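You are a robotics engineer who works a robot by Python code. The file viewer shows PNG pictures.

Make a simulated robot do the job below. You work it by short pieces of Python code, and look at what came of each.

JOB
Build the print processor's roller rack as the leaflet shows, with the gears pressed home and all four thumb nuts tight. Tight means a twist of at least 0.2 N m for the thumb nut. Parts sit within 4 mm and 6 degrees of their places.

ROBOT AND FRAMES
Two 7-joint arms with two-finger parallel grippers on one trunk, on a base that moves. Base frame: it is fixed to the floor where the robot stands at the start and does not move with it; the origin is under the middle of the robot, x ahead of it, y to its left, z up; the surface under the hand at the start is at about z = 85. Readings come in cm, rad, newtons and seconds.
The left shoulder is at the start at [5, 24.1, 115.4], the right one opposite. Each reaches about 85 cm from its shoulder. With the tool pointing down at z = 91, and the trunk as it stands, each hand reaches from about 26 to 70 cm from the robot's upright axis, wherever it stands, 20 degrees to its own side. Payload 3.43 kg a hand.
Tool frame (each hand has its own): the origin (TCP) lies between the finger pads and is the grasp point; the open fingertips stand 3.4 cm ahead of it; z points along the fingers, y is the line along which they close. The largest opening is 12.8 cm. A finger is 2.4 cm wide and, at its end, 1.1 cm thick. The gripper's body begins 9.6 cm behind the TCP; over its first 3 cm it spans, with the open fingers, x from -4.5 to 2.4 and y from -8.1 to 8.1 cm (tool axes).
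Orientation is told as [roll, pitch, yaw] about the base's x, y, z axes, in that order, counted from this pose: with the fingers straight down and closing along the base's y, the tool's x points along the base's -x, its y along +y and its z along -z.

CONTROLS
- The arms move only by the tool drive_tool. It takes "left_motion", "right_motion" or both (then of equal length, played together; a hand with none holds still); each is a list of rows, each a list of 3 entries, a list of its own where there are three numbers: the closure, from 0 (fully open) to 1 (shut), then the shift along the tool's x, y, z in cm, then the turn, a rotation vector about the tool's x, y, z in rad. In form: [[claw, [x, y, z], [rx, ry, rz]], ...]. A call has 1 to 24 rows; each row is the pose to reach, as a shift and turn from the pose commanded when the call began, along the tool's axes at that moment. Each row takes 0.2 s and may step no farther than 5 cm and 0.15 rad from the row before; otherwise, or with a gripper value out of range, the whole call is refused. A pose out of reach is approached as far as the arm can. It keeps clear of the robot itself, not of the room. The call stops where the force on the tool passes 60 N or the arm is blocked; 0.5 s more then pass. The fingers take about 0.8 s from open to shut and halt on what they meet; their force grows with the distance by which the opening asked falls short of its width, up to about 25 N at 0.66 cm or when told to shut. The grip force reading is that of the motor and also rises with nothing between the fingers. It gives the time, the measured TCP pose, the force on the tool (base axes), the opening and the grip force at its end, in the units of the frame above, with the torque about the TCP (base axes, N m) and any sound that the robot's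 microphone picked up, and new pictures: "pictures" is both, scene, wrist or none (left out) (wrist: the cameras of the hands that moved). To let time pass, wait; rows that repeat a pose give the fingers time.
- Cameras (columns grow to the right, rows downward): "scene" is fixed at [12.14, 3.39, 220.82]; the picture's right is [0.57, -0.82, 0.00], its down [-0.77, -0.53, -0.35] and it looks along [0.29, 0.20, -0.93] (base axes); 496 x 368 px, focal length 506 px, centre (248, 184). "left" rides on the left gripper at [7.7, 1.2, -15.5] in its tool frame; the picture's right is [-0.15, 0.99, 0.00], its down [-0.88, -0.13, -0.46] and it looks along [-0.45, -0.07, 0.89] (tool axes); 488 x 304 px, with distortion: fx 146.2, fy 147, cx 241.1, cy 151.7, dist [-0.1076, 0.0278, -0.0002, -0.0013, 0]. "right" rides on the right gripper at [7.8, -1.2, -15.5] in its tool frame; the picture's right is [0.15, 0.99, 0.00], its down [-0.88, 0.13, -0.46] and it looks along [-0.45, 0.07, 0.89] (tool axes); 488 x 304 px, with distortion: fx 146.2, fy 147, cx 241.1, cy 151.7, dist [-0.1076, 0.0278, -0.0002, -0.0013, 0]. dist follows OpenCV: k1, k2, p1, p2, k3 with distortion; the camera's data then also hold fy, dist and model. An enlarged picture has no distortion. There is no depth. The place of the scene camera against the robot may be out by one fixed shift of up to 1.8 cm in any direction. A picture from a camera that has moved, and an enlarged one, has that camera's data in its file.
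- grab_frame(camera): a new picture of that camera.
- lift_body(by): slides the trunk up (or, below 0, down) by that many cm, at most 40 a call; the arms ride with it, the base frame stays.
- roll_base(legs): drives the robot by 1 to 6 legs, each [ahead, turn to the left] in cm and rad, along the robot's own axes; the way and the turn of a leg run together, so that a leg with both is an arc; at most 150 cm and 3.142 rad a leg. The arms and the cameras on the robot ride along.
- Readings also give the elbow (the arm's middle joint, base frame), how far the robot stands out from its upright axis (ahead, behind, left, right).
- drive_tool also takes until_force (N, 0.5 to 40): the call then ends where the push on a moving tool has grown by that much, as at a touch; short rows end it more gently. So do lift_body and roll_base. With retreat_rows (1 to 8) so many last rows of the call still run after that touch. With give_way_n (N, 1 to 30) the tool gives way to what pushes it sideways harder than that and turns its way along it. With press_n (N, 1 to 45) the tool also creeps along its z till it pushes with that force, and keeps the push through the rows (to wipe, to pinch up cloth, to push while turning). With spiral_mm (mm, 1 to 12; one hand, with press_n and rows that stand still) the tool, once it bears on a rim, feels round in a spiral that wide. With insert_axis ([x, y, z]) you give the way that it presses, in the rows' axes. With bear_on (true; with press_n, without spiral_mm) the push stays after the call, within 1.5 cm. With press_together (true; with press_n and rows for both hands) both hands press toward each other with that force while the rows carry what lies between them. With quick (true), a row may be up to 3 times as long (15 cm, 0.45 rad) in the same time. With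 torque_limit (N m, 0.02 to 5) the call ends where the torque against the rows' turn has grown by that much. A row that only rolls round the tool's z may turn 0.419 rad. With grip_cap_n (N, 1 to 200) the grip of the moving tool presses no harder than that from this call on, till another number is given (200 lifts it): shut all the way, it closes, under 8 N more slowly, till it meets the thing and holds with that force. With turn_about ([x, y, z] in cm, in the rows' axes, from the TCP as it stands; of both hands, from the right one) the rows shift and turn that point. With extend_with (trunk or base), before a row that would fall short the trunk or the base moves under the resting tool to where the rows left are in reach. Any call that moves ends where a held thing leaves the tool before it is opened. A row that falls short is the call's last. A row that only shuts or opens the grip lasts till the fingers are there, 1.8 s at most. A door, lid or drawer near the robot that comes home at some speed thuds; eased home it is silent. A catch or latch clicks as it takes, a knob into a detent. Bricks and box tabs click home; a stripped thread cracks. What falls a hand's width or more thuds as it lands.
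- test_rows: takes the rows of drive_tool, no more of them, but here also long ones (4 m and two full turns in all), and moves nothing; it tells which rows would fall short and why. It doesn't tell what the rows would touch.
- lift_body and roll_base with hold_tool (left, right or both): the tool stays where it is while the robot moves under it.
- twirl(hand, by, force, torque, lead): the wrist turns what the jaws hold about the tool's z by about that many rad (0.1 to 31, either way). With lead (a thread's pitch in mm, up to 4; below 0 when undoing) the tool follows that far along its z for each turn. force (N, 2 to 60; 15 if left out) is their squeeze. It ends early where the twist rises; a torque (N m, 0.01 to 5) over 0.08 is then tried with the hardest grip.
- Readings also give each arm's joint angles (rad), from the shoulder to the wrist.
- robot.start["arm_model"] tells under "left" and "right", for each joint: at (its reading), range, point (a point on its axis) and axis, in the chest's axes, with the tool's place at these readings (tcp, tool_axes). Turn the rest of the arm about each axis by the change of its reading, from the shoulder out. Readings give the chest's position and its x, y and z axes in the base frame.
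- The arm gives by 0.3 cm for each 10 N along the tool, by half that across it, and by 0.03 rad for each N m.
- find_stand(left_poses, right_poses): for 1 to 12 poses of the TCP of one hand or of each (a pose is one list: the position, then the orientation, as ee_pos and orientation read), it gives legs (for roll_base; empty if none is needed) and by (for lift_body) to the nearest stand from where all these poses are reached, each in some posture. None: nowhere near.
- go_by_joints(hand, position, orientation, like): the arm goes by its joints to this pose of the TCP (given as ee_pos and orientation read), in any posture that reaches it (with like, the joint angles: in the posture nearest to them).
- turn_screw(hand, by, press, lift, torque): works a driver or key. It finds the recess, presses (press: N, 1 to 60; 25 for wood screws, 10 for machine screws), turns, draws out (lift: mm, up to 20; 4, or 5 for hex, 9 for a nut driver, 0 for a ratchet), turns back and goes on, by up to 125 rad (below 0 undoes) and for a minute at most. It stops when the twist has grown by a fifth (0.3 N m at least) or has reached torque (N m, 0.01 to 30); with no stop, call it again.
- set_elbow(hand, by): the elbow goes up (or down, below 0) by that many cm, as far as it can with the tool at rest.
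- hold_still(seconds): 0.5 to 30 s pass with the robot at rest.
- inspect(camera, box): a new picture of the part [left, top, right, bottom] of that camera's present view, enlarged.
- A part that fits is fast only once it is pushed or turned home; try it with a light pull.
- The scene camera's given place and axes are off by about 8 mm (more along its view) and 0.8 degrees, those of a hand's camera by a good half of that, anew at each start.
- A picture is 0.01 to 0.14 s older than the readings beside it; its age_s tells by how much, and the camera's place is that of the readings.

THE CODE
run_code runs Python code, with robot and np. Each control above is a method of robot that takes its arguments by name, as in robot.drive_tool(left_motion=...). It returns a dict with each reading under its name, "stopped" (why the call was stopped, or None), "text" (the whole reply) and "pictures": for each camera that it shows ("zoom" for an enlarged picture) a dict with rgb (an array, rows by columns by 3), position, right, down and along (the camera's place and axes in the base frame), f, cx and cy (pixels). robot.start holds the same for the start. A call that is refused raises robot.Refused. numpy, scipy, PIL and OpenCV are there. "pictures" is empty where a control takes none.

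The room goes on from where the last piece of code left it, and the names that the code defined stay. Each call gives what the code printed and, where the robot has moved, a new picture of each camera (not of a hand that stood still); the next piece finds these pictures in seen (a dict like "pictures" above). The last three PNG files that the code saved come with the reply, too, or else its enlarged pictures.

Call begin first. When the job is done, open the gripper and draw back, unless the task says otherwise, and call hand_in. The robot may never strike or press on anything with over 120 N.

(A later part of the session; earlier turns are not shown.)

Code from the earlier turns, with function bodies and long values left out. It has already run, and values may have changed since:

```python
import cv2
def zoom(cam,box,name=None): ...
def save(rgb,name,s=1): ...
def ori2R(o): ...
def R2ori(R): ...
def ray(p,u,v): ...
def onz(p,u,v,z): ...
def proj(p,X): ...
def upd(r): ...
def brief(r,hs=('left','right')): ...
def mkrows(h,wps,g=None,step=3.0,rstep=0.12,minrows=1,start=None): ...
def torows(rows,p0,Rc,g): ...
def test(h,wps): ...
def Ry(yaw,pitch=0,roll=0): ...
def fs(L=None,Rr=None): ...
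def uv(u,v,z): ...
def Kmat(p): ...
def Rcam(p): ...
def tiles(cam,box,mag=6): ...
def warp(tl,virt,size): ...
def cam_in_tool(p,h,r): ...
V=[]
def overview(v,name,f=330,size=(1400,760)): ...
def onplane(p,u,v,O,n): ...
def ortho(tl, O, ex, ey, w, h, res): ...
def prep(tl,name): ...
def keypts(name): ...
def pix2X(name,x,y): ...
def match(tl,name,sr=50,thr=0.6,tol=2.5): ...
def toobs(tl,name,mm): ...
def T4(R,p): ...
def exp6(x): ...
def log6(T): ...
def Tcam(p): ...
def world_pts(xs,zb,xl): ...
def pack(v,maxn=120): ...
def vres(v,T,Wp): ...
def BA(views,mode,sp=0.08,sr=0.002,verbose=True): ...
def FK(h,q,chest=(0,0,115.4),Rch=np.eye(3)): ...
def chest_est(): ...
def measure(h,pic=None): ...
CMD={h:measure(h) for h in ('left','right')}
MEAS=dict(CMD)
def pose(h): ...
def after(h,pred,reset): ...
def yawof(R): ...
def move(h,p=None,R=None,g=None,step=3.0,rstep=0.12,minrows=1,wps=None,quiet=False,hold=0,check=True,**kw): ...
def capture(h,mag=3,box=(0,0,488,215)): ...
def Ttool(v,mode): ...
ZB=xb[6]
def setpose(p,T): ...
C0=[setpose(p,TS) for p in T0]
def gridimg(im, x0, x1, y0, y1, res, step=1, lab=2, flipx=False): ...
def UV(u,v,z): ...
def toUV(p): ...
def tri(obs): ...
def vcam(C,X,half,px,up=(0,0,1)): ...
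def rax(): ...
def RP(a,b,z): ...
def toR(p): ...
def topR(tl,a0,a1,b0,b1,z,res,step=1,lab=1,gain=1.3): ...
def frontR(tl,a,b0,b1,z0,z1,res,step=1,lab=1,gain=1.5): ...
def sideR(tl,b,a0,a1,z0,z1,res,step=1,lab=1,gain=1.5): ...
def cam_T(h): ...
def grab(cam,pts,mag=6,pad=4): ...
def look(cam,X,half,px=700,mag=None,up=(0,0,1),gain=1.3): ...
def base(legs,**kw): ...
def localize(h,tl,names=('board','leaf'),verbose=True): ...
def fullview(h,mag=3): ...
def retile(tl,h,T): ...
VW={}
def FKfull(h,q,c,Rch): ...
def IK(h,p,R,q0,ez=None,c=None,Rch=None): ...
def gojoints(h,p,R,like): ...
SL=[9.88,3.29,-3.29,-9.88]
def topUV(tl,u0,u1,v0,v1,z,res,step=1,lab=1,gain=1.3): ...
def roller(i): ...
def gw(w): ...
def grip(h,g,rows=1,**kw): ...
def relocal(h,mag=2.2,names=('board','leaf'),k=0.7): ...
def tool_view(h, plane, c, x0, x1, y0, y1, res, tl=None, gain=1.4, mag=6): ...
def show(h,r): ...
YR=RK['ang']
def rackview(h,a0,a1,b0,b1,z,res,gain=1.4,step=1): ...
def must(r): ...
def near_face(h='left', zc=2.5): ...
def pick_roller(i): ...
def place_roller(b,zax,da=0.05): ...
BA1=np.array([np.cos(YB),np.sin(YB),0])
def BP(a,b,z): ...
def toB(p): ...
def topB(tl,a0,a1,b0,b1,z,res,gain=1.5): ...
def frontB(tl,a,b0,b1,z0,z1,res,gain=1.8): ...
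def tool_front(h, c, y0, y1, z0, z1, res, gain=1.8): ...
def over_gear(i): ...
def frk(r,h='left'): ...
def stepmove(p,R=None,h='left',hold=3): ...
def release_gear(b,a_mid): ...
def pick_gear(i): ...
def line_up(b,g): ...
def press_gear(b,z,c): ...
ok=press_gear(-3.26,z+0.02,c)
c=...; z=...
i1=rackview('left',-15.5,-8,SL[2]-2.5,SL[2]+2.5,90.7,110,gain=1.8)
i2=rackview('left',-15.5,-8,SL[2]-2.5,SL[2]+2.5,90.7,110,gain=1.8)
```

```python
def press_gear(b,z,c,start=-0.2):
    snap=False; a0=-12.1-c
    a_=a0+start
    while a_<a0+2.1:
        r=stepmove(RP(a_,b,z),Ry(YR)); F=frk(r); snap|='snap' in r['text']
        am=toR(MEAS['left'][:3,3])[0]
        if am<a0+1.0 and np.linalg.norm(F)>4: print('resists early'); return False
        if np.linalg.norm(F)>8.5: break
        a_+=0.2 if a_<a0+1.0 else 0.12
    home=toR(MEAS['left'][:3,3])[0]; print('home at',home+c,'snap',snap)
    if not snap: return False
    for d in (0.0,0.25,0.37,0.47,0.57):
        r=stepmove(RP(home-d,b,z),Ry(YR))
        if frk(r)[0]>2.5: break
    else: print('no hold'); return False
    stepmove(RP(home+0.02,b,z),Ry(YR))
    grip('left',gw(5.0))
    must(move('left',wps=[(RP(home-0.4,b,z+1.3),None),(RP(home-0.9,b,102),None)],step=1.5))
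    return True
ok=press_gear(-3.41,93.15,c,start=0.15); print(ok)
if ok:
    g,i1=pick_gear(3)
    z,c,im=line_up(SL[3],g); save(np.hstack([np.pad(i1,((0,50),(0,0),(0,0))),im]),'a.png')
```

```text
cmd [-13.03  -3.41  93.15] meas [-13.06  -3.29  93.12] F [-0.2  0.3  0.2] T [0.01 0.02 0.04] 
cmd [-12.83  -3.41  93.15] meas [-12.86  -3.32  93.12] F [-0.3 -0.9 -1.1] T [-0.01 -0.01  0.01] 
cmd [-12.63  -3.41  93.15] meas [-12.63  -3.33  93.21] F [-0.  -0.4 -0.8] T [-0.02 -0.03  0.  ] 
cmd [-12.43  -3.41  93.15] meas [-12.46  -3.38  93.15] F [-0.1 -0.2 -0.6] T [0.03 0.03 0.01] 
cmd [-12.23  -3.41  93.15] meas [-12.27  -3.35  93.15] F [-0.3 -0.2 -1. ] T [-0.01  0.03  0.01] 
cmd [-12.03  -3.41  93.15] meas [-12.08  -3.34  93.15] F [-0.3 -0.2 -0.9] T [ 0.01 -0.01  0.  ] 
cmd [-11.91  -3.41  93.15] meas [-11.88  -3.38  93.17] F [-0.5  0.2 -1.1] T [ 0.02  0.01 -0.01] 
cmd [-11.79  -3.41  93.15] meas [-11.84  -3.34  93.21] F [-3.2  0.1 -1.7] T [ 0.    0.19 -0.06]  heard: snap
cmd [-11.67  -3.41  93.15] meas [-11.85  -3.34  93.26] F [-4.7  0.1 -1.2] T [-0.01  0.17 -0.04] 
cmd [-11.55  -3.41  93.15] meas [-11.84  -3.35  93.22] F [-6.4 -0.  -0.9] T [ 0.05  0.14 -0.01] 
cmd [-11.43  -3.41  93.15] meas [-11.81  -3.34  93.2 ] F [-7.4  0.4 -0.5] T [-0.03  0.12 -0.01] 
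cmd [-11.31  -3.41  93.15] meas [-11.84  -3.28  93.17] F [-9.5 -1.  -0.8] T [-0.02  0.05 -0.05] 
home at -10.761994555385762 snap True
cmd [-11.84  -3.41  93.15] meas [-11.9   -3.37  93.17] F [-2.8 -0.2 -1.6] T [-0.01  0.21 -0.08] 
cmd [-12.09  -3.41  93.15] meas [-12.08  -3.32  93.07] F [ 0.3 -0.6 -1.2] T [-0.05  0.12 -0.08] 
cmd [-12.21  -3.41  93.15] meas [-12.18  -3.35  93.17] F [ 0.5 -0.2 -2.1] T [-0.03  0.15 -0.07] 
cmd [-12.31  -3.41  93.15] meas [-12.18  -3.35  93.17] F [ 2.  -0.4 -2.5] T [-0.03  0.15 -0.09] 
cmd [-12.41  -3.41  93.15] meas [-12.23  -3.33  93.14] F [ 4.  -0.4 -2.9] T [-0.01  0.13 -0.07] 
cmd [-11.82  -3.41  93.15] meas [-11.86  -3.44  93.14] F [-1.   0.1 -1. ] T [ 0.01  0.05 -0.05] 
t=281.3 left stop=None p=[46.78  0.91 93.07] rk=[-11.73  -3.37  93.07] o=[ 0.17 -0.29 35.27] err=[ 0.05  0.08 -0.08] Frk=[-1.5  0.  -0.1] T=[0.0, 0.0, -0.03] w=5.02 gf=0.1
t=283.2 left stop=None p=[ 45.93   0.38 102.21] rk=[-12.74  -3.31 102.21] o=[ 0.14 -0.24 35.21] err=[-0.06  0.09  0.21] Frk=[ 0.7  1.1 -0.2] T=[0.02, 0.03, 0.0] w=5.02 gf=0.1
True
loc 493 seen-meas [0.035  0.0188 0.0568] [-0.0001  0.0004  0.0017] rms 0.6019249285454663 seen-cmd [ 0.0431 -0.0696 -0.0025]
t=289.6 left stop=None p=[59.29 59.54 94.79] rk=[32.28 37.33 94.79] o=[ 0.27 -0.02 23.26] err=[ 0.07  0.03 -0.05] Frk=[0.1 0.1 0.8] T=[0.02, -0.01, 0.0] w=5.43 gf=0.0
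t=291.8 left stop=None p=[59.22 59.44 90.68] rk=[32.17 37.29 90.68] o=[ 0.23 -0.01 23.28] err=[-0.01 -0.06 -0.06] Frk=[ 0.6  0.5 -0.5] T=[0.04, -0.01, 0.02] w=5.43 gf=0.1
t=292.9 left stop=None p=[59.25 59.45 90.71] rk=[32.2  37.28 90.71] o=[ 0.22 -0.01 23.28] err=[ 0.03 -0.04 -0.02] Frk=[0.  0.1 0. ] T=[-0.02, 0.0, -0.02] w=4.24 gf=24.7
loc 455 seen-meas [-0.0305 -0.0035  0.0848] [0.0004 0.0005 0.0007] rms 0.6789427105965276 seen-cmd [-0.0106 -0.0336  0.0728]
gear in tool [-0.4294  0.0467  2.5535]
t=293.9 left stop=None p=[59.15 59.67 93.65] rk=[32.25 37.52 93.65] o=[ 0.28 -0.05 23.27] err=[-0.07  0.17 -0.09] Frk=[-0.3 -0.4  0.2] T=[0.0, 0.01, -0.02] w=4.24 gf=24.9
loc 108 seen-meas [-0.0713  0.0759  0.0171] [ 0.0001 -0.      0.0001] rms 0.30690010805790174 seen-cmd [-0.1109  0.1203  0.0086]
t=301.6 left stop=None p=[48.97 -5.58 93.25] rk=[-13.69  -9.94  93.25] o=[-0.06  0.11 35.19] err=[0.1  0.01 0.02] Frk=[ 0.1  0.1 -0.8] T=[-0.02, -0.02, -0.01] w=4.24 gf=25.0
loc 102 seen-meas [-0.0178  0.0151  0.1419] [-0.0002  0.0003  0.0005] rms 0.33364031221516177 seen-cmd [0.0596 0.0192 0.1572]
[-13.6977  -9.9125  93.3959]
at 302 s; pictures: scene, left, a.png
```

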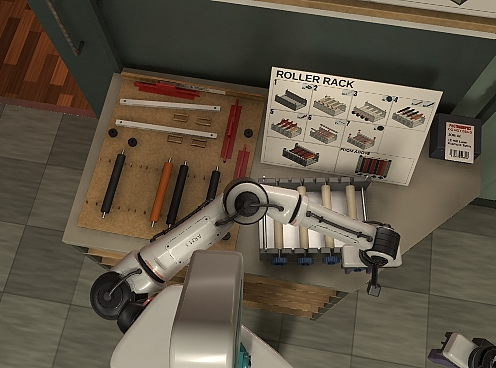

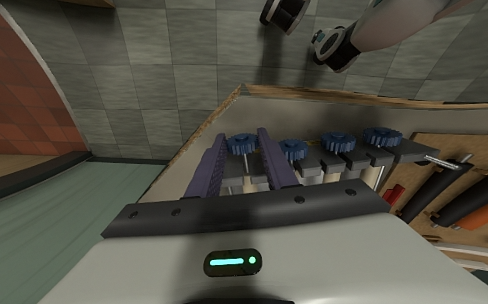

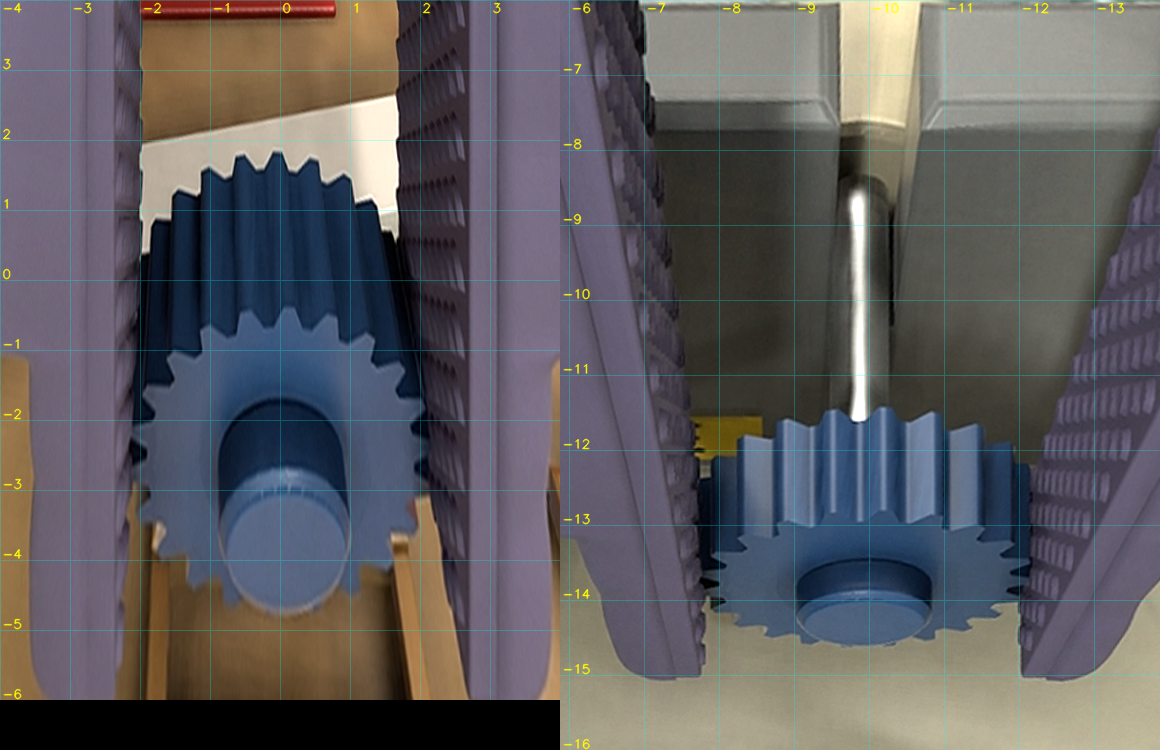

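```python
print(toR(CMD['left'][:3,3]))
stepmove(RP(-13.4,-9.88,93.29),Ry(YR))
stepmove(RP(-13.2,-9.88,93.29),Ry(YR))
i2=rackview('left',-15.5,-8,SL[3]-2.5,SL[3]+2.5,90.7,110,gain=1.8); save(i2,'a.png')
```

```text
[-13.7157  -9.9069  93.3487]
cmd [-13.4   -9.88  93.29] meas [-13.4   -9.96  93.21] F [-0.2 -0.3  0. ] T [ 0.01 -0.03  0.03] 
cmd [-13.2   -9.88  93.29] meas [-13.16 -10.    93.27] F [ 0.   0.1 -0. ] T [ 0.    0.02 -0.05]
at 303 s; pictures: scene, left, a.png
```

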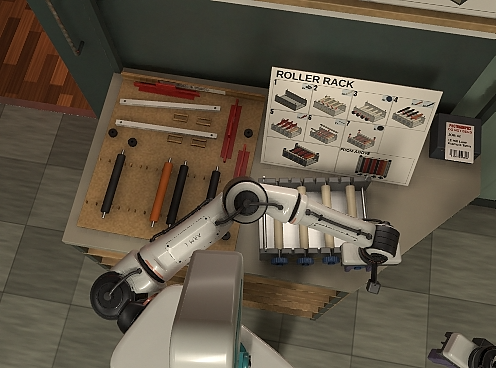

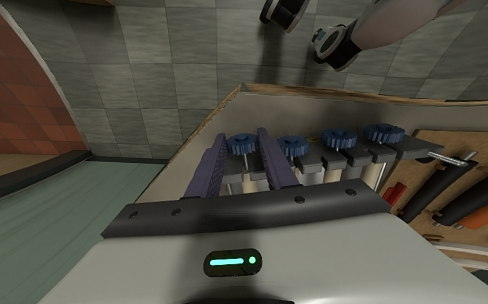

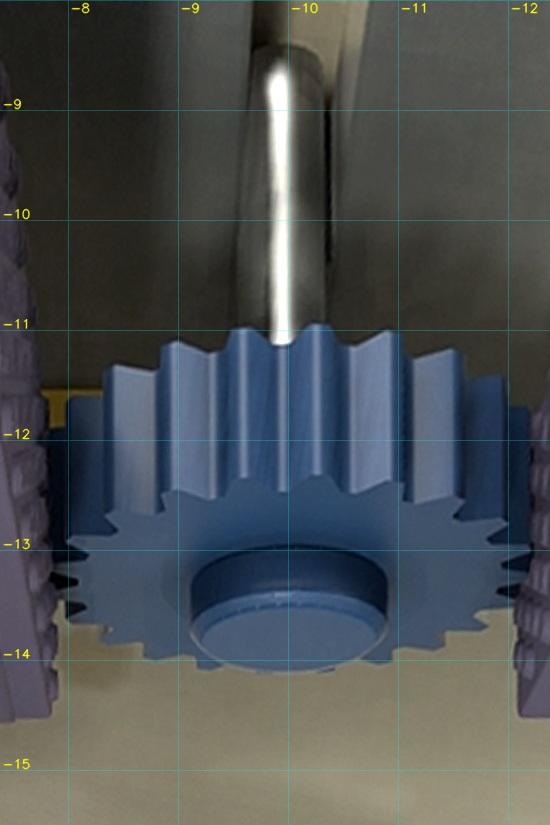

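```python
ok=press_gear(-9.80,93.27,c,start=-0.05); print(ok)
if ok:
    must(move('left',RP(-4,0,104),Ry(YR)))
    T=relocal('left')
    save(rackview('left',-14,11,-16,16,90.7,45,gain=1.5),'a.png')
```

```text
cmd [-13.18  -9.8   93.27] meas [-13.08  -9.9   93.2 ] F [-0.2  0.  -0.4] T [-0.02 -0.01 -0.01] 
cmd [-12.98  -9.8   93.27] meas [-12.94  -9.88  93.2 ] F [-0.4 -0.2 -0.6] T [ 0.    0.02 -0.02] 
cmd [-12.78  -9.8   93.27] meas [-12.7   -9.86  93.2 ] F [-0.5 -0.2 -0.6] T [-0.03  0.02  0.03] 
cmd [-12.58  -9.8   93.27] meas [-12.5   -9.89  93.14] F [-0.1  0.4 -0.1] T [ 0.01  0.01 -0.05] 
cmd [-12.38  -9.8   93.27] meas [-12.35  -9.89  93.12] F [-0.9 -2.1  0. ] T [-0.07  0.06 -0.01] 
cmd [-12.18  -9.8   93.27] meas [-12.14  -9.83  93.11] F [-0.2 -0.5  0.1] T [-0.02  0.   -0.01] 
cmd [-11.98  -9.8   93.27] meas [-12.01  -9.82  93.1 ] F [-0.8 -2.9 -0.1] T [-0.06  0.02 -0.04] 
cmd [-11.86  -9.8   93.27] meas [-11.86  -9.86  93.18] F [-1.4 -2.5 -0.4] T [-0.07 -0.01 -0.03] 
cmd [-11.74  -9.8   93.27] meas [-11.81  -9.84  93.21] F [-1.9 -2.3 -0.1] T [-0.09 -0.    0.  ]  heard: snap
cmd [-11.62  -9.8   93.27] meas [-11.83  -9.85  93.19] F [-3.3 -2.3 -0.2] T [-0.06 -0.05  0.  ] 
cmd [-11.5   -9.8   93.27] meas [-11.8   -9.85  93.2 ] F [-4.8 -2.6 -0.2] T [-0.08  0.01  0.03] 
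cmd [-11.38  -9.8   93.27] meas [-11.78  -9.86  93.21] F [-5.9 -2.2 -0.3] T [-0.06 -0.1   0.05] 
cmd [-11.26  -9.8   93.27] meas [-11.75  -9.87  93.16] F [-8.3 -2.3 -0.3] T [-0.05 -0.    0.05] 
home at -10.721113549322402 snap True
cmd [-11.75  -9.8   93.27] meas [-11.8   -9.86  93.21] F [-2.4 -1.3 -1.5] T [-0.02  0.14  0.01] 
cmd [-12.    -9.8   93.27] meas [-11.83  -9.88  93.18] F [ 0.5 -2.7 -1.6] T [-0.09  0.17 -0.03] 
cmd [-12.12  -9.8   93.27] meas [-11.91  -9.81  93.18] F [ 0.6 -2.6 -1.9] T [-0.08  0.18 -0.05] 
cmd [-12.22  -9.8   93.27] meas [-12.    -9.91  93.2 ] F [ 0.5 -2.2 -1.8] T [-0.1   0.18 -0.06] 
cmd [-12.32  -9.8   93.27] meas [-12.1   -9.9   93.22] F [ 0.6 -2.9 -2.3] T [-0.09  0.11 -0.07] 
no hold
False
at 320 s; pictures: scene, left
```

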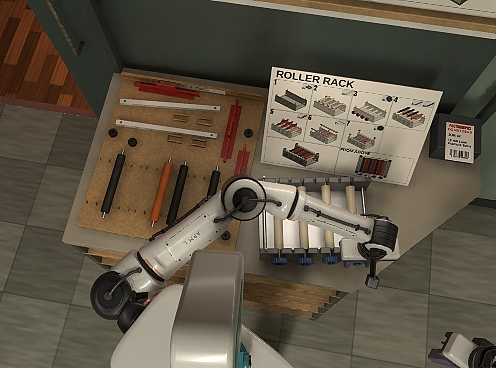

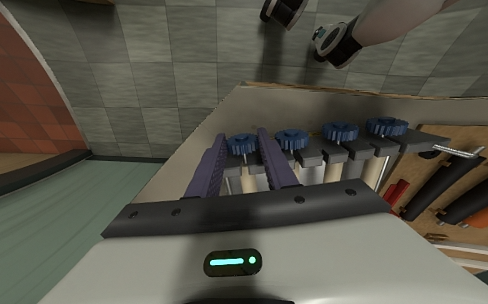

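```python
held=False
for a_ in (-12.42,-12.52,-12.62,-12.72):
    r=stepmove(RP(a_,-9.86,93.25),Ry(YR))
    if frk(r)[0]>2.5: held=True; break
print(held)
if held:
    stepmove(RP(-11.95,-9.86,93.22),Ry(YR))
    grip('left',gw(5.0))
    must(move('left',wps=[(RP(-12.3,-9.86,94.6),None),(RP(-12.8,-9.86,102),None)],step=1.5))
    must(move('left',RP(-4,0,104),Ry(YR),g=0))
    T=relocal('left')
    save(rackview('left',-14,11,-16,16,90.7,45,gain=1.3),'a.png')
```

```text
cmd [-12.42  -9.86  93.25] meas [-12.07  -9.89  93.19] F [ 1.8 -3.1 -0.4] T [-0.07  0.13 -0.05] 
cmd [-12.52  -9.86  93.25] meas [-12.13  -9.89  93.11] F [ 3.5 -2.6 -1.2] T [-0.07  0.11 -0.07] 
True
cmd [-11.95  -9.86  93.22] meas [-11.94  -9.9   93.15] F [-0.7 -2.2 -0.6] T [-0.05  0.1  -0.02] 
t=323.5 left stop=None p=[50.37 -4.45 93.15] rk=[-11.89  -9.81  93.15] o=[ 0.31  0.18 35.56] err=[ 0.02  0.07 -0.07] Frk=[-0.5 -2.  -0.6] T=[0.05, -0.01, 0.02] w=5.06 gf=0.1
t=325.2 left stop=None p=[ 49.66  -4.98 101.94] rk=[-12.78  -9.84 101.94] o=[ 0.15  0.21 35.55] err=[ 0.01  0.03 -0.06] Frk=[0.2 0.2 0. ] T=[-0.02, 0.02, -0.05] w=5.06 gf=0.1
t=326.7 left stop=None p=[ 51.3   8.1 104.1] rk=[ -3.9  -0.1 104.1] o=[-0.49 -0.03 34.96] err=[ 0.14 -0.02  0.1 ] Frk=[-1.6 -0.4 -1.1] T=[-0.04, -0.01, 0.02] w=12.79 gf=0.1
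loc 385 seen-meas [-0.0889  0.107   0.0406] [0.0006 0.0011 0.0002] rms 0.2712735995692775 seen-cmd [0.0172 0.0885 0.1151]
at 327 s; pictures: scene, left, a.png
```

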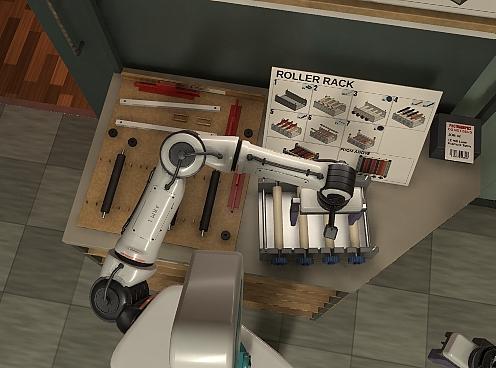

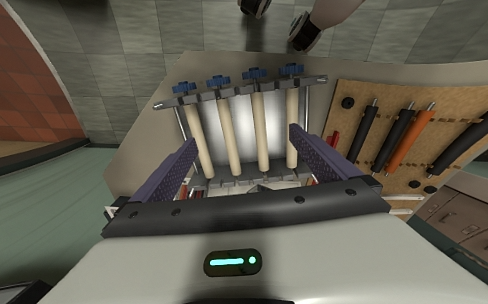

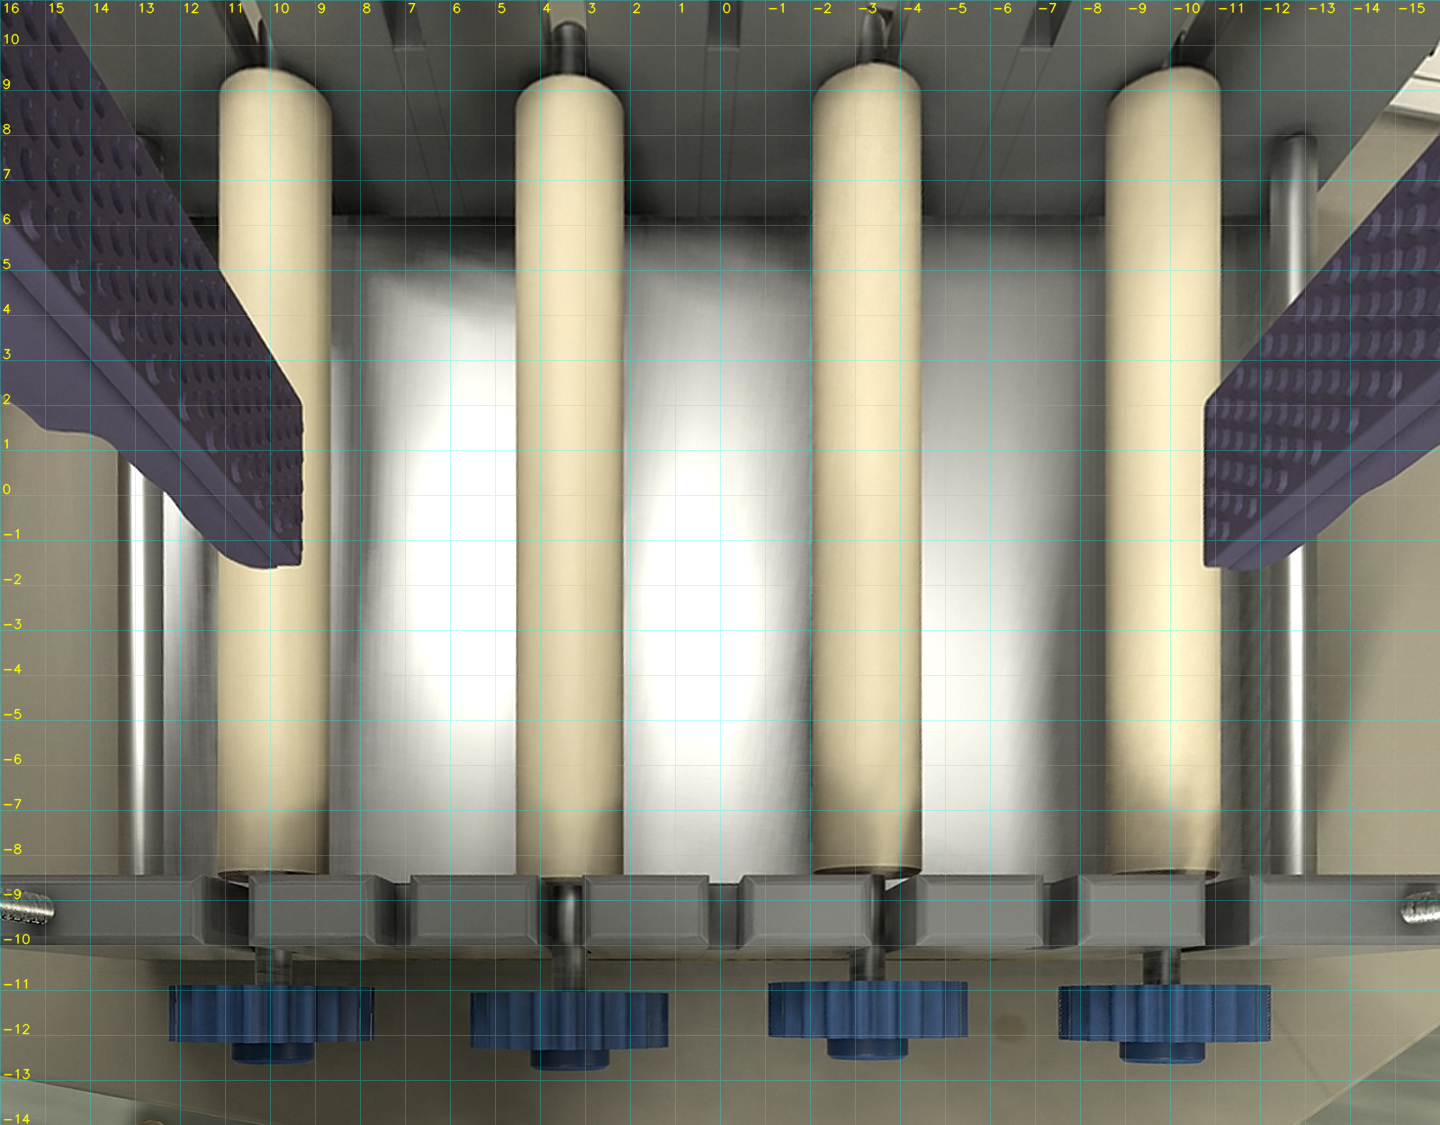

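```python
i1=pick_roller(5)
save(np.vstack([rackview('scene',8,11,-15.5,15.5,93.9,48),topR(C0,8,11,-15.5,15.5,93.9,48),rackview('scene',-11,-8,-15.5,15.5,93.9,48),topR(C0,-11,-8,-15.5,15.5,93.9,48)]),'b.png')
save(i1,'a.png')
```

```text
loc 322 seen-meas [0.0491 0.0676 0.0355] [ 0.0003 -0.0001  0.0013] rms 0.6129694378698032 seen-cmd [-0.1365 -0.0603  0.0703]
t=334.2 left stop=None p=[37.99 49.72 89.59] rk=[ 9.22 41.59 89.59] o=[ 0.27 -0.08 23.5 ] err=[ 0.11 -0.04 -0.17] Frk=[ 0.6  0.5 -0.2] T=[0.01, -0.01, 0.04] w=3.23 gf=0.0
t=334.8 left stop=None p=[38.   49.83 89.6 ] rk=[ 9.29 41.67 89.6 ] o=[ 0.01 -0.2  23.55] err=[ 0.1   0.07 -0.12] Frk=[-0.4  0.2 -0.2] T=[0.02, -0.01, 0.0] w=2.32 gf=25.3
t=336.0 left stop=None p=[37.96 49.77 92.18] rk=[ 9.22 41.64 92.18] o=[-0.06 -0.05 23.52] err=[ 0.09  0.   -0.08] Frk=[-0.1  0.  -1.5] T=[-0.01, -0.03, -0.02] w=2.32 gf=24.9
at 336 s; pictures: scene, left, b.png, a.png
```

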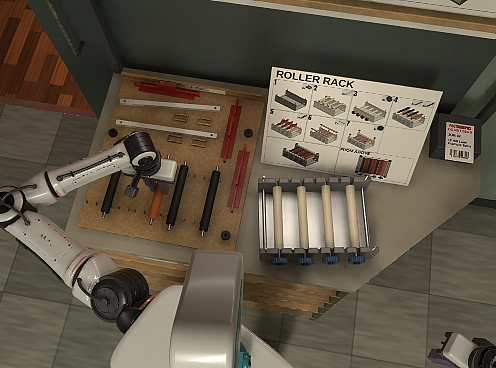

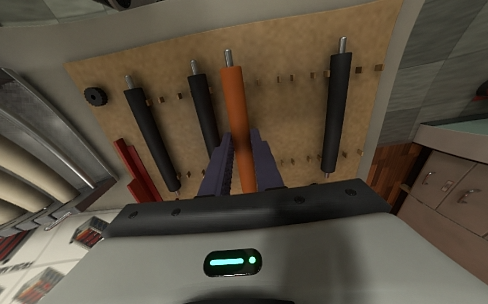

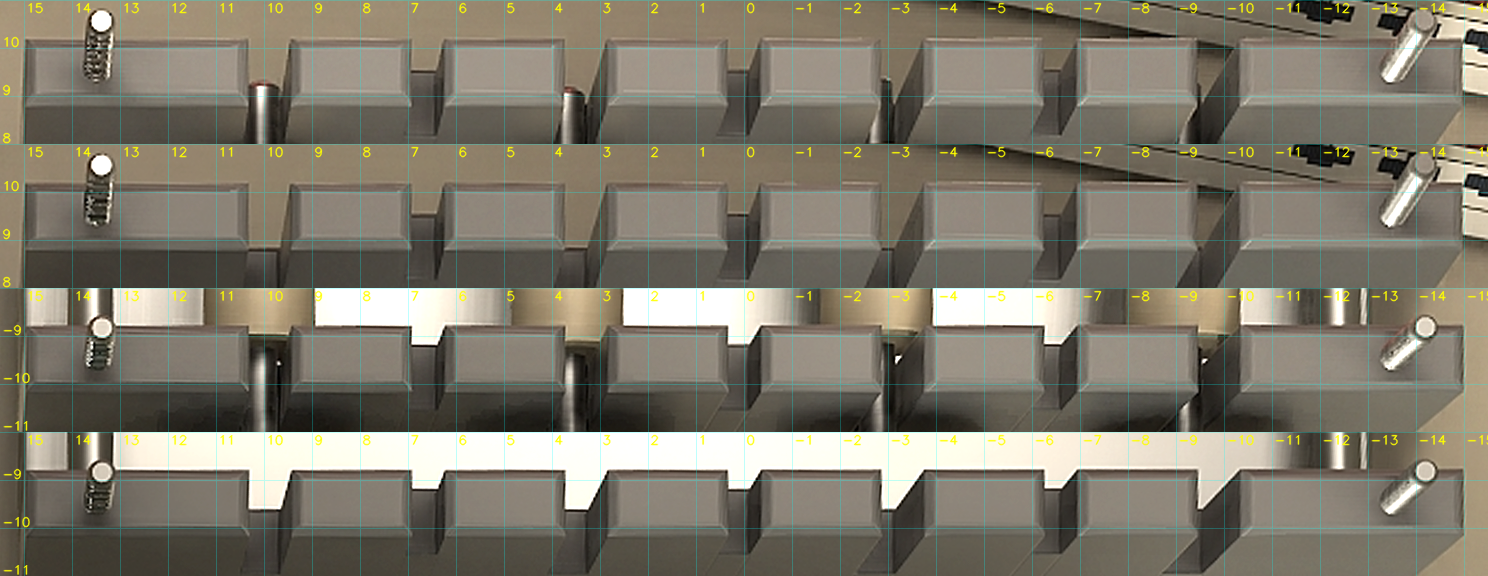

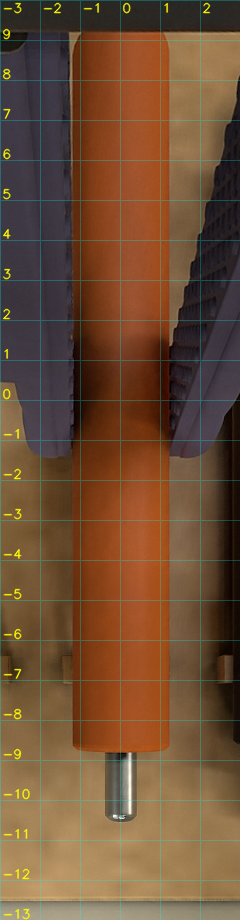

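```python
def face_pos():
    T=MEAS['left']; P=T[:3,3]; X,Y,Z=T[:3,0],T[:3,1],T[:3,2]
    O=P+2.45*Z+1.5*Y+9.5*X
    tl=grab('left',[O,O-3*Y,O-1.6*X,O-3*Y-1.6*X],6)
    im,_=ortho(tl,O,-Y,-X,3,1.6,100); f=cv2.GaussianBlur(im.astype(np.float32),(0,0),1.2)
    cols=np.r_[45:70,230:255]; d=np.linalg.norm(np.diff(f[:,cols].mean(1),axis=0),axis=1)
    return -9.5+1.6-(np.argmax(d)+0.5)/100
fp=face_pos(); print(fp)
i2=place_roller(SL[3],93.05,da=float(np.clip(-8.58-fp,-0.1,0.25))); save(i2,'a.png')
```

```text
-8.765
loc 415 seen-meas [-0.0746 -0.0218  0.0567] [0.0001 0.     0.0011] rms 0.22630063088288835 seen-cmd [ 0.0014 -0.0404  0.1558]
t=343.2 left stop=None p=[60.34  2.48 98.06] rk=[ 0.25 -9.9  98.06] o=[-0.25 -0.13 35.02] err=[ 0.07  0.02 -0.04] Frk=[-0.4  0.3 -1.4] T=[0.05, -0.01, 0.02] w=2.32 gf=24.9
t=344.9 left stop=None p=[60.32  2.45 95.7 ] rk=[ 0.21 -9.91 95.7 ] o=[-0.04 -0.18 35.15] err=[ 0.04 -0.01 -0.  ] Frk=[ 0.3  0.1 -1.8] T=[-0.01, -0.01, -0.01] w=2.32 gf=25.0
t=346.7 left stop=stopped in row 6 (left hand): the force on the tool changed by as much as was asked; the commanded pose now lies on the row's line, as far along as the tool got p=[60.37  2.53 95.37] rk=[ 0.3  -9.88 95.37] o=[-0.02 -0.03 35.15] err=[0.1  0.07 0.22] Frk=[-0.3 -0.4  0.3] T=[-0.03, -0.03, 0.0] w=2.32 gf=25.5
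   >> stopped in row 6 (left hand): the force on the tool changed by as much as was asked; the commanded pose now lies on the row's line, as far along as the tool got
t=347.5 left stop=None p=[60.37  2.55 95.33] rk=[ 0.31 -9.86 95.33] o=[-0.01 -0.13 35.14] err=[ 0.    0.02 -0.04] Frk=[-0.1 -0.1  0.4] T=[0.01, -0.01, -0.01] w=3.41 gf=0.0
at 349 s; pictures: scene, left, a.png
```

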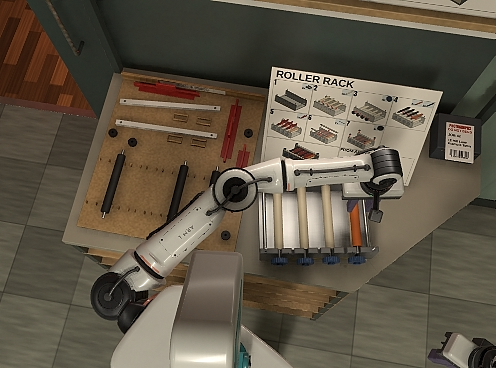

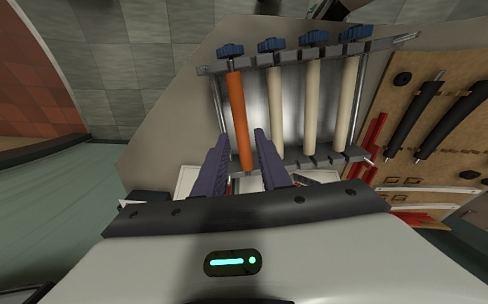

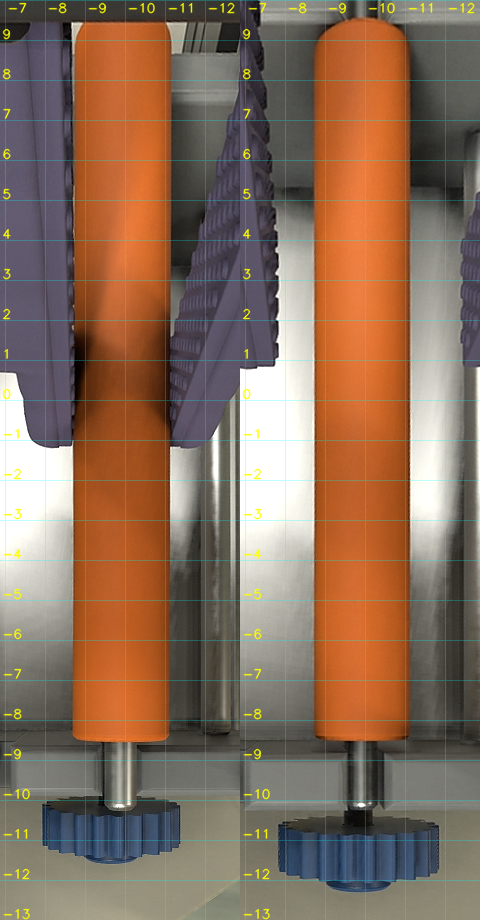

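```python
ims=[]
for i,s in ((8,2),(6,1)):
    i1=pick_roller(i); fp=face_pos(); print('face',fp)
    if not -8.9<fp<-8.4: save(i1,'a.png'); raise RuntimeError('face?')
    ims+=[i1,place_roller(SL[s],93.05,da=float(np.clip(-8.62-fp,-0.1,0.2)))]
    save(np.hstack(ims),'a.png')
```

```text
loc 288 seen-meas [0.0093 0.0192 0.0351] [0.0001 0.0003 0.0017] rms 0.6045270040393403 seen-cmd [-0.0904 -0.028  -0.0507]
t=355.2 left stop=None p=[43.4  37.01 89.76] rk=[ 6.31 28.08 89.76] o=[ 0.19  0.13 23.64] err=[ 0.01 -0.11 -0.01] Frk=[ 0.1  0.7 -0.6] T=[0.02, -0.03, 0.01] w=3.33 gf=0.1
t=355.9 left stop=None p=[43.38 37.04 89.76] rk=[ 6.31 28.11 89.76] o=[ 0.27  0.13 23.67] err=[-0.01 -0.06 -0.  ] Frk=[0.1 0.4 0.6] T=[0.02, 0.06, -0.01] w=2.32 gf=25.8
t=357.0 left stop=None p=[43.39 37.11 92.28] rk=[ 6.36 28.17 92.28] o=[ 0.12  0.19 23.64] err=[-0.   -0.02  0.01] Frk=[ 0.2  0.2 -1.1] T=[0.02, 0.02, 0.02] w=2.32 gf=25.3
face -8.655000000000001
loc 452 seen-meas [-0.093   0.0621  0.0907] [-0.0002 -0.      0.001 ] rms 0.2717868698067529 seen-cmd [-0.0108 -0.012   0.1712]
t=362.2 left stop=None p=[56.41  7.75 98.06] rk=[ 0.08 -3.33 98.06] o=[ 0.1   0.02 35.27] err=[ 0.06 -0.   -0.04] Frk=[-1.1 -0.1 -1.6] T=[0.02, 0.02, 0.05] w=2.32 gf=24.8
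t=363.9 left stop=stopped in row 6 (left hand): the force on the tool changed by as much as was asked; the commanded pose now lies on the row's line, as far along as the tool got p=[56.31  7.8  96.53] rk=[ 0.02 -3.23 96.53] o=[-0.11 -0.18 35.38] err=[-0.04  0.04  0.83] Frk=[ 0.9 -2.7 -1.9] T=[0.0, -0.08, 0.05] w=2.32 gf=25.0
   >> stopped in row 6 (left hand): the force on the tool changed by as much as was asked; the commanded pose now lies on the row's line, as far along as the tool got
Traceback (most recent call last):
  File "code62", line 5, in <module>
    ims+=[i1,place_roller(SL[s],93.05,da=float(np.clip(-8.62-fp,-0.1,0.2)))]
             ~~~~~~~~~~~~^^^^^^^^^^^^^^^^^^^^^^^^^^^^^^^^^^^^^^^^^^^^^^^^^^
  File "code36", line 24, in place_roller
    if r['stopped'] and MEAS['left'][2,3]>zax+2.5+0.4: save(np.hstack([im,rackview('left',-13,10,b-3,b+3,ZT,40)]),'a.png'); raise RuntimeError('caught early')
                                                                                                                            ^^^^^^^^^^^^^^^^^^^^^^^^^^^^^^^^^^
RuntimeError: caught early
at 364 s; pictures: scene, left, a.png
```

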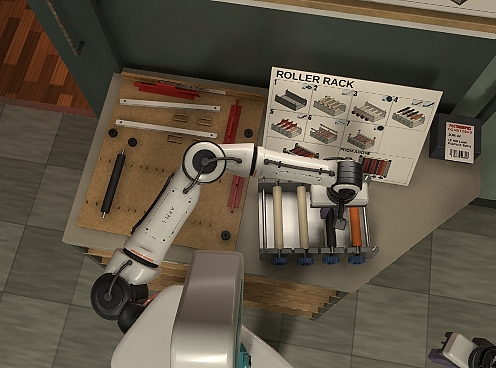

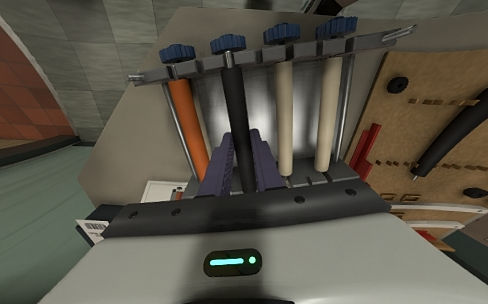

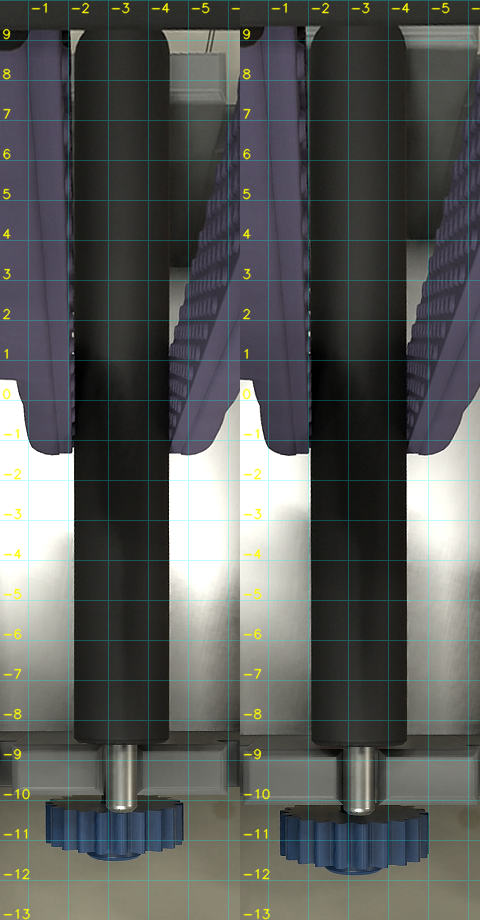

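```python
def seat(b,zax,da):
    for k in range(4):
        r=move('left',RP(da,b,zax+2.5-0.4),step=0.2,until_force=4.5)
        if MEAS['left'][2,3]<zax+2.5+0.2: return b
        F=frk(r); b+=0.07*np.sign(F[1]) if abs(F[1])>1 else 0
    raise RuntimeError('caught')
def place_roller(b,zax,da=0.05):
    p,_=pose('left')
    must(move('left',wps=[([p[0],p[1],103],None),(RP(da,b,103),Ry(YR)),(RP(da,b,98.2),None)],step=2.5,quiet=True))
    relocal('left')
    must(move('left',RP(da,b,98.1),Ry(YR)))
    im=rackview('left',-13,10,b-3,b+3,95.6,40)
    seat(b,zax,da)
    return np.hstack([im,letgo(b,zax)])
def letgo(b,zax):
    p=CMD['left'][:3,3]
    grip('left',gw(3.4))
    must(move('left',wps=[(p+[0,0,3],Ry(YR)),(RP(0,b,102),None)],step=2,quiet=True))
    return rackview('left',-13,10,b-3,b+3,zax,40)
seat(SL[2]-0.04,93.05,0.04); ims=[letgo(SL[2],93.05)]
for i,s in ((6,1),(2,0)):
    i1=pick_roller(i); fp=face_pos(); print('face',fp)
    if not -8.9<fp<-8.4: save(i1,'a.png'); raise RuntimeError('face?')
    ims+=[place_roller(SL[s],93.05,da=float(np.clip(-8.62-fp,-0.1,0.2)))]
    save(np.hstack(ims),'a.png')
```

```text
t=366.0 left stop=stopped in row 7 (left hand): the force on the tool changed by as much as was asked; the commanded pose now lies on the row's line, as far along as the tool got p=[56.34  7.77 95.58] rk=[ 0.03 -3.28 95.58] o=[ 0.08 -0.07 35.3 ] err=[-0.04  0.04  0.43] Frk=[-0.3  0.1 -1. ] T=[-0.03, 0.01, 0.03] w=2.32 gf=25.4
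   >> stopped in row 7 (left hand): the force on the tool changed by as much as was asked; the commanded pose now lies on the row's line, as far along as the tool got
t=366.7 left stop=None p=[56.37  7.77 95.59] rk=[ 0.05 -3.29 95.59] o=[ 0.08 -0.04 35.27] err=[0.03 0.   0.01] Frk=[ 0.3  0.  -0.8] T=[0.0, 0.01, 0.02] w=3.43 gf=0.0
loc 315 seen-meas [0.0409 0.0095 0.0381] [ 0.     -0.     -0.0004] rms 0.6983388734780042 seen-cmd [-0.0819  0.0862 -0.0606]
t=374.2 left stop=None p=[39.8  45.41 89.77] rk=[ 8.22 37.02 89.77] o=[-0.08 -0.06 23.65] err=[ 0.09 -0.14  0.01] Frk=[ 0.2 -0.1 -0.2] T=[-0.01, -0.02, -0.01] w=3.35 gf=0.1
t=374.9 left stop=None p=[39.8  45.44 89.82] rk=[ 8.22 37.04 89.82] o=[ 0.04 -0.12 23.71] err=[ 0.06 -0.08  0.06] Frk=[ 0.2  0.7 -0. ] T=[0.05, -0.01, 0.01] w=2.32 gf=24.9
t=376.0 left stop=None p=[39.77 45.47 92.36] rk=[ 8.23 37.08 92.36] o=[-0.  -0.1 23.6] err=[ 0.06 -0.08  0.09] Frk=[-0.2  0.  -1.4] T=[0.01, -0.02, 0.0] w=2.32 gf=25.0
face -8.725
loc 433 seen-meas [-0.0582  0.0159  0.0518] [0.0005 0.0005 0.0013] rms 0.3729366212082625 seen-cmd [-0.1642 -0.0212 -0.0463]
t=381.2 left stop=None p=[52.63 13.24 98.08] rk=[ 0.15  3.33 98.08] o=[-0.19 -0.17 35.01] err=[ 0.02  0.06 -0.02] Frk=[ 0.1  0.3 -2.3] T=[-0.01, 0.02, 0.0] w=2.32 gf=25.1
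t=384.9 left stop=stopped in row 15 (left hand): the force on the tool changed by as much as was asked; the commanded pose now lies on the row's line, as far along as the tool got p=[52.74 13.16 95.59] rk=[ 0.2   3.21 95.59] o=[-0.11  0.12 35.19] err=[ 0.13 -0.01  0.44] Frk=[-0.7 -0.8  0.9] T=[0.06, -0.07, 0.03] w=2.32 gf=25.0
   >> stopped in row 15 (left hand): the force on the tool changed by as much as was asked; the commanded pose now lies on the row's line, as far along as the tool got
t=385.8 left stop=None p=[52.76 13.16 95.61] rk=[ 0.21  3.2  95.61] o=[-0.11  0.12 35.18] err=[ 0.01 -0.    0.03] Frk=[-0.1  0.2 -0.1] T=[-0.02, -0.05, -0.02] w=3.43 gf=0.1
loc 340 seen-meas [0.0252 0.0013 0.2087] [0.0005 0.0002 0.0014] rms 0.5833438092542415 seen-cmd [0.1108 0.031  0.1667]
t=394.4 left stop=None p=[32.4  62.44 89.64] rk=[11.98 55.2  89.64] o=[ 0.35 -0.09 23.49] err=[ 0.04  0.03 -0.12] Frk=[-0.7  0.2  0.7] T=[0.01, 0.03, -0.01] w=3.34 gf=0.0
t=395.2 left stop=None p=[32.4  62.46 89.63] rk=[11.99 55.21 89.63] o=[ 0.35 -0.06 23.49] err=[ 0.04  0.04 -0.1 ] Frk=[-0.2 -0.4 -0.1] T=[0.01, 0.03, 0.01] w=2.29 gf=25.2
t=396.3 left stop=None p=[32.33 62.37 92.45] rk=[11.88 55.18 92.45] o=[ 0.25 -0.14 23.53] err=[-0.03 -0.04  0.19] Frk=[-0.1  0.2 -1.4] T=[-0.01, -0.01, 0.0] w=2.29 gf=25.2
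face -8.765
loc 384 seen-meas [-0.0687 -0.0212  0.0734] [0.0034 0.0004 0.0022] rms 0.44481489471674746 seen-cmd [-0.0089  0.0318  0.1385]
t=403.1 left stop=None p=[48.95 18.65 98.21] rk=[ 0.26  9.88 98.21] o=[-0.09 -0.18 35.17] err=[0.1  0.07 0.11] Frk=[ 0.9 -0.9 -1.8] T=[-0.01, -0.04, 0.0] w=2.29 gf=25.5
t=406.8 left stop=stopped in row 15 (left hand): the force on the tool changed by as much as was asked; the commanded pose now lies on the row's line, as far along as the tool got p=[48.81 18.57 95.6 ] rk=[ 0.1   9.89 95.6 ] o=[-0.19 -0.16 35.08] err=[-0.04 -0.02  0.45] Frk=[-0.2 -0.7  0.6] T=[-0.03, 0.02, 0.0] w=2.29 gf=24.5
   >> stopped in row 15 (left hand): the force on the tool changed by as much as was asked; the commanded pose now lies on the row's line, as far along as the tool got
t=407.6 left stop=None p=[48.79 18.67 95.55] rk=[ 0.15  9.98 95.55] o=[-0.1   0.07 35.09] err=[-0.02  0.1  -0.05] Frk=[-0.1  0.3 -0. ] T=[0.01, 0.0, 0.0] w=3.42 gf=0.0
at 409 s; pictures: scene, left, a.png
```

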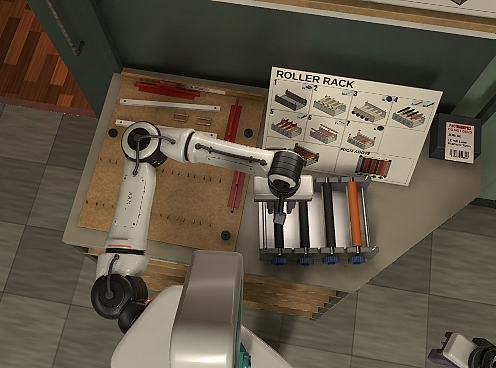

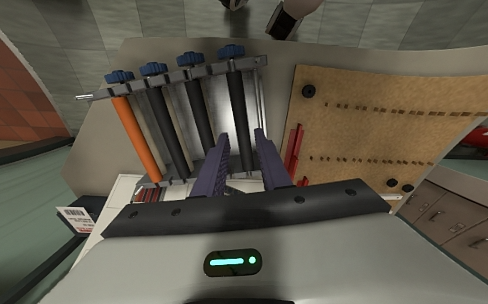

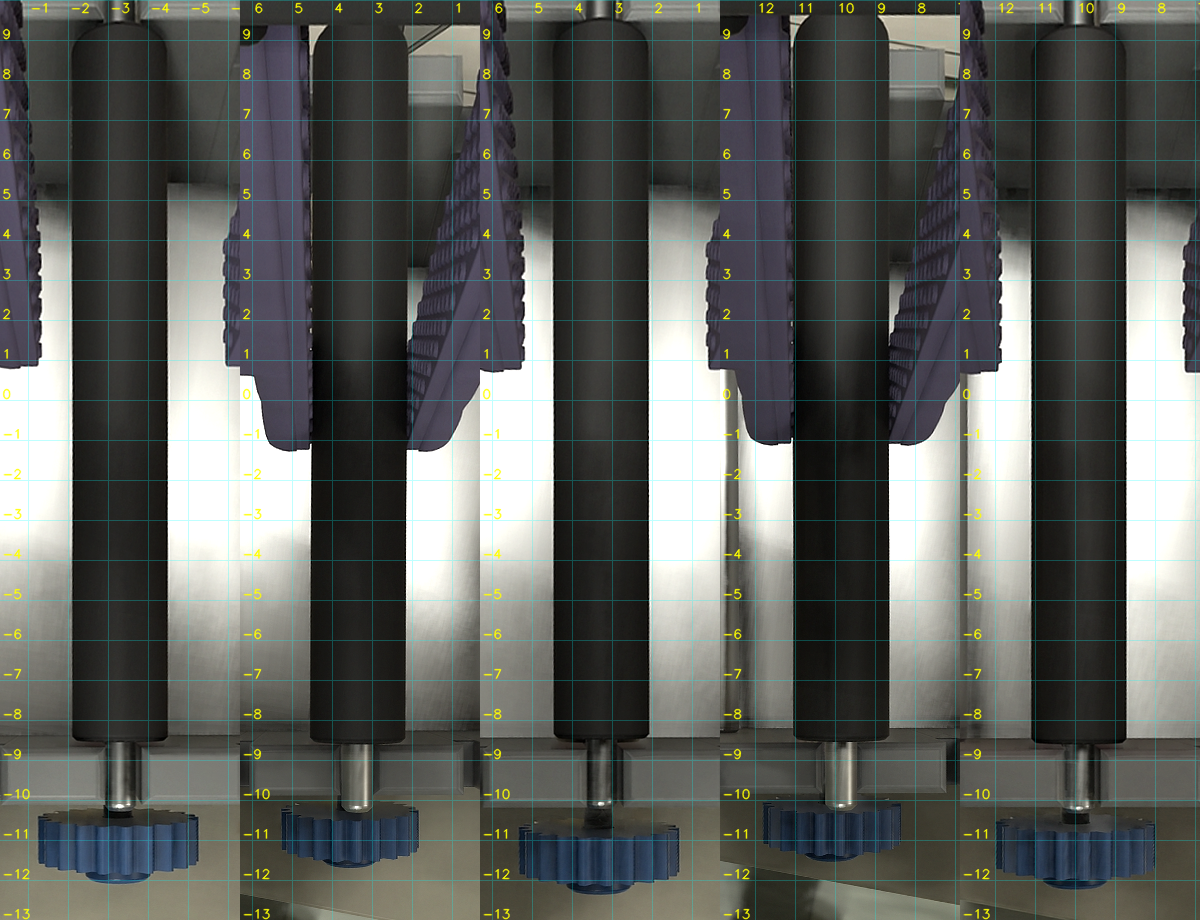

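```python
def sideB(tl,b,a0,a1,z0,z1,res,gain=1.8):
    im,_=ortho(tl,BP(a0,b,z0),BA1,np.array([0,0,1.]),a1-a0,z1-z0,res)
    return gridimg(np.clip(im*float(gain),0,255).astype(np.uint8),a0,a1,z0,z1,res,1,1)
ims=[topB(t,51,89,7.5,18,ZB+0.2,28) for t in (C0,V[5]['ct'],V[6]['ct'],V[4]['ct'])]
save(np.hstack(ims),'a.png')
save(np.vstack([sideB(V[5]['ct'],10.4,51,74,85,92,60),sideB(V[6]['ct'],15.5,65,88,85,92,60),frontB(VW['gearF_full'],85.8,25.5,48.5,85,92,60)]),'b.png')
```

```text
at 409 s; pictures: a.png, b.png
```

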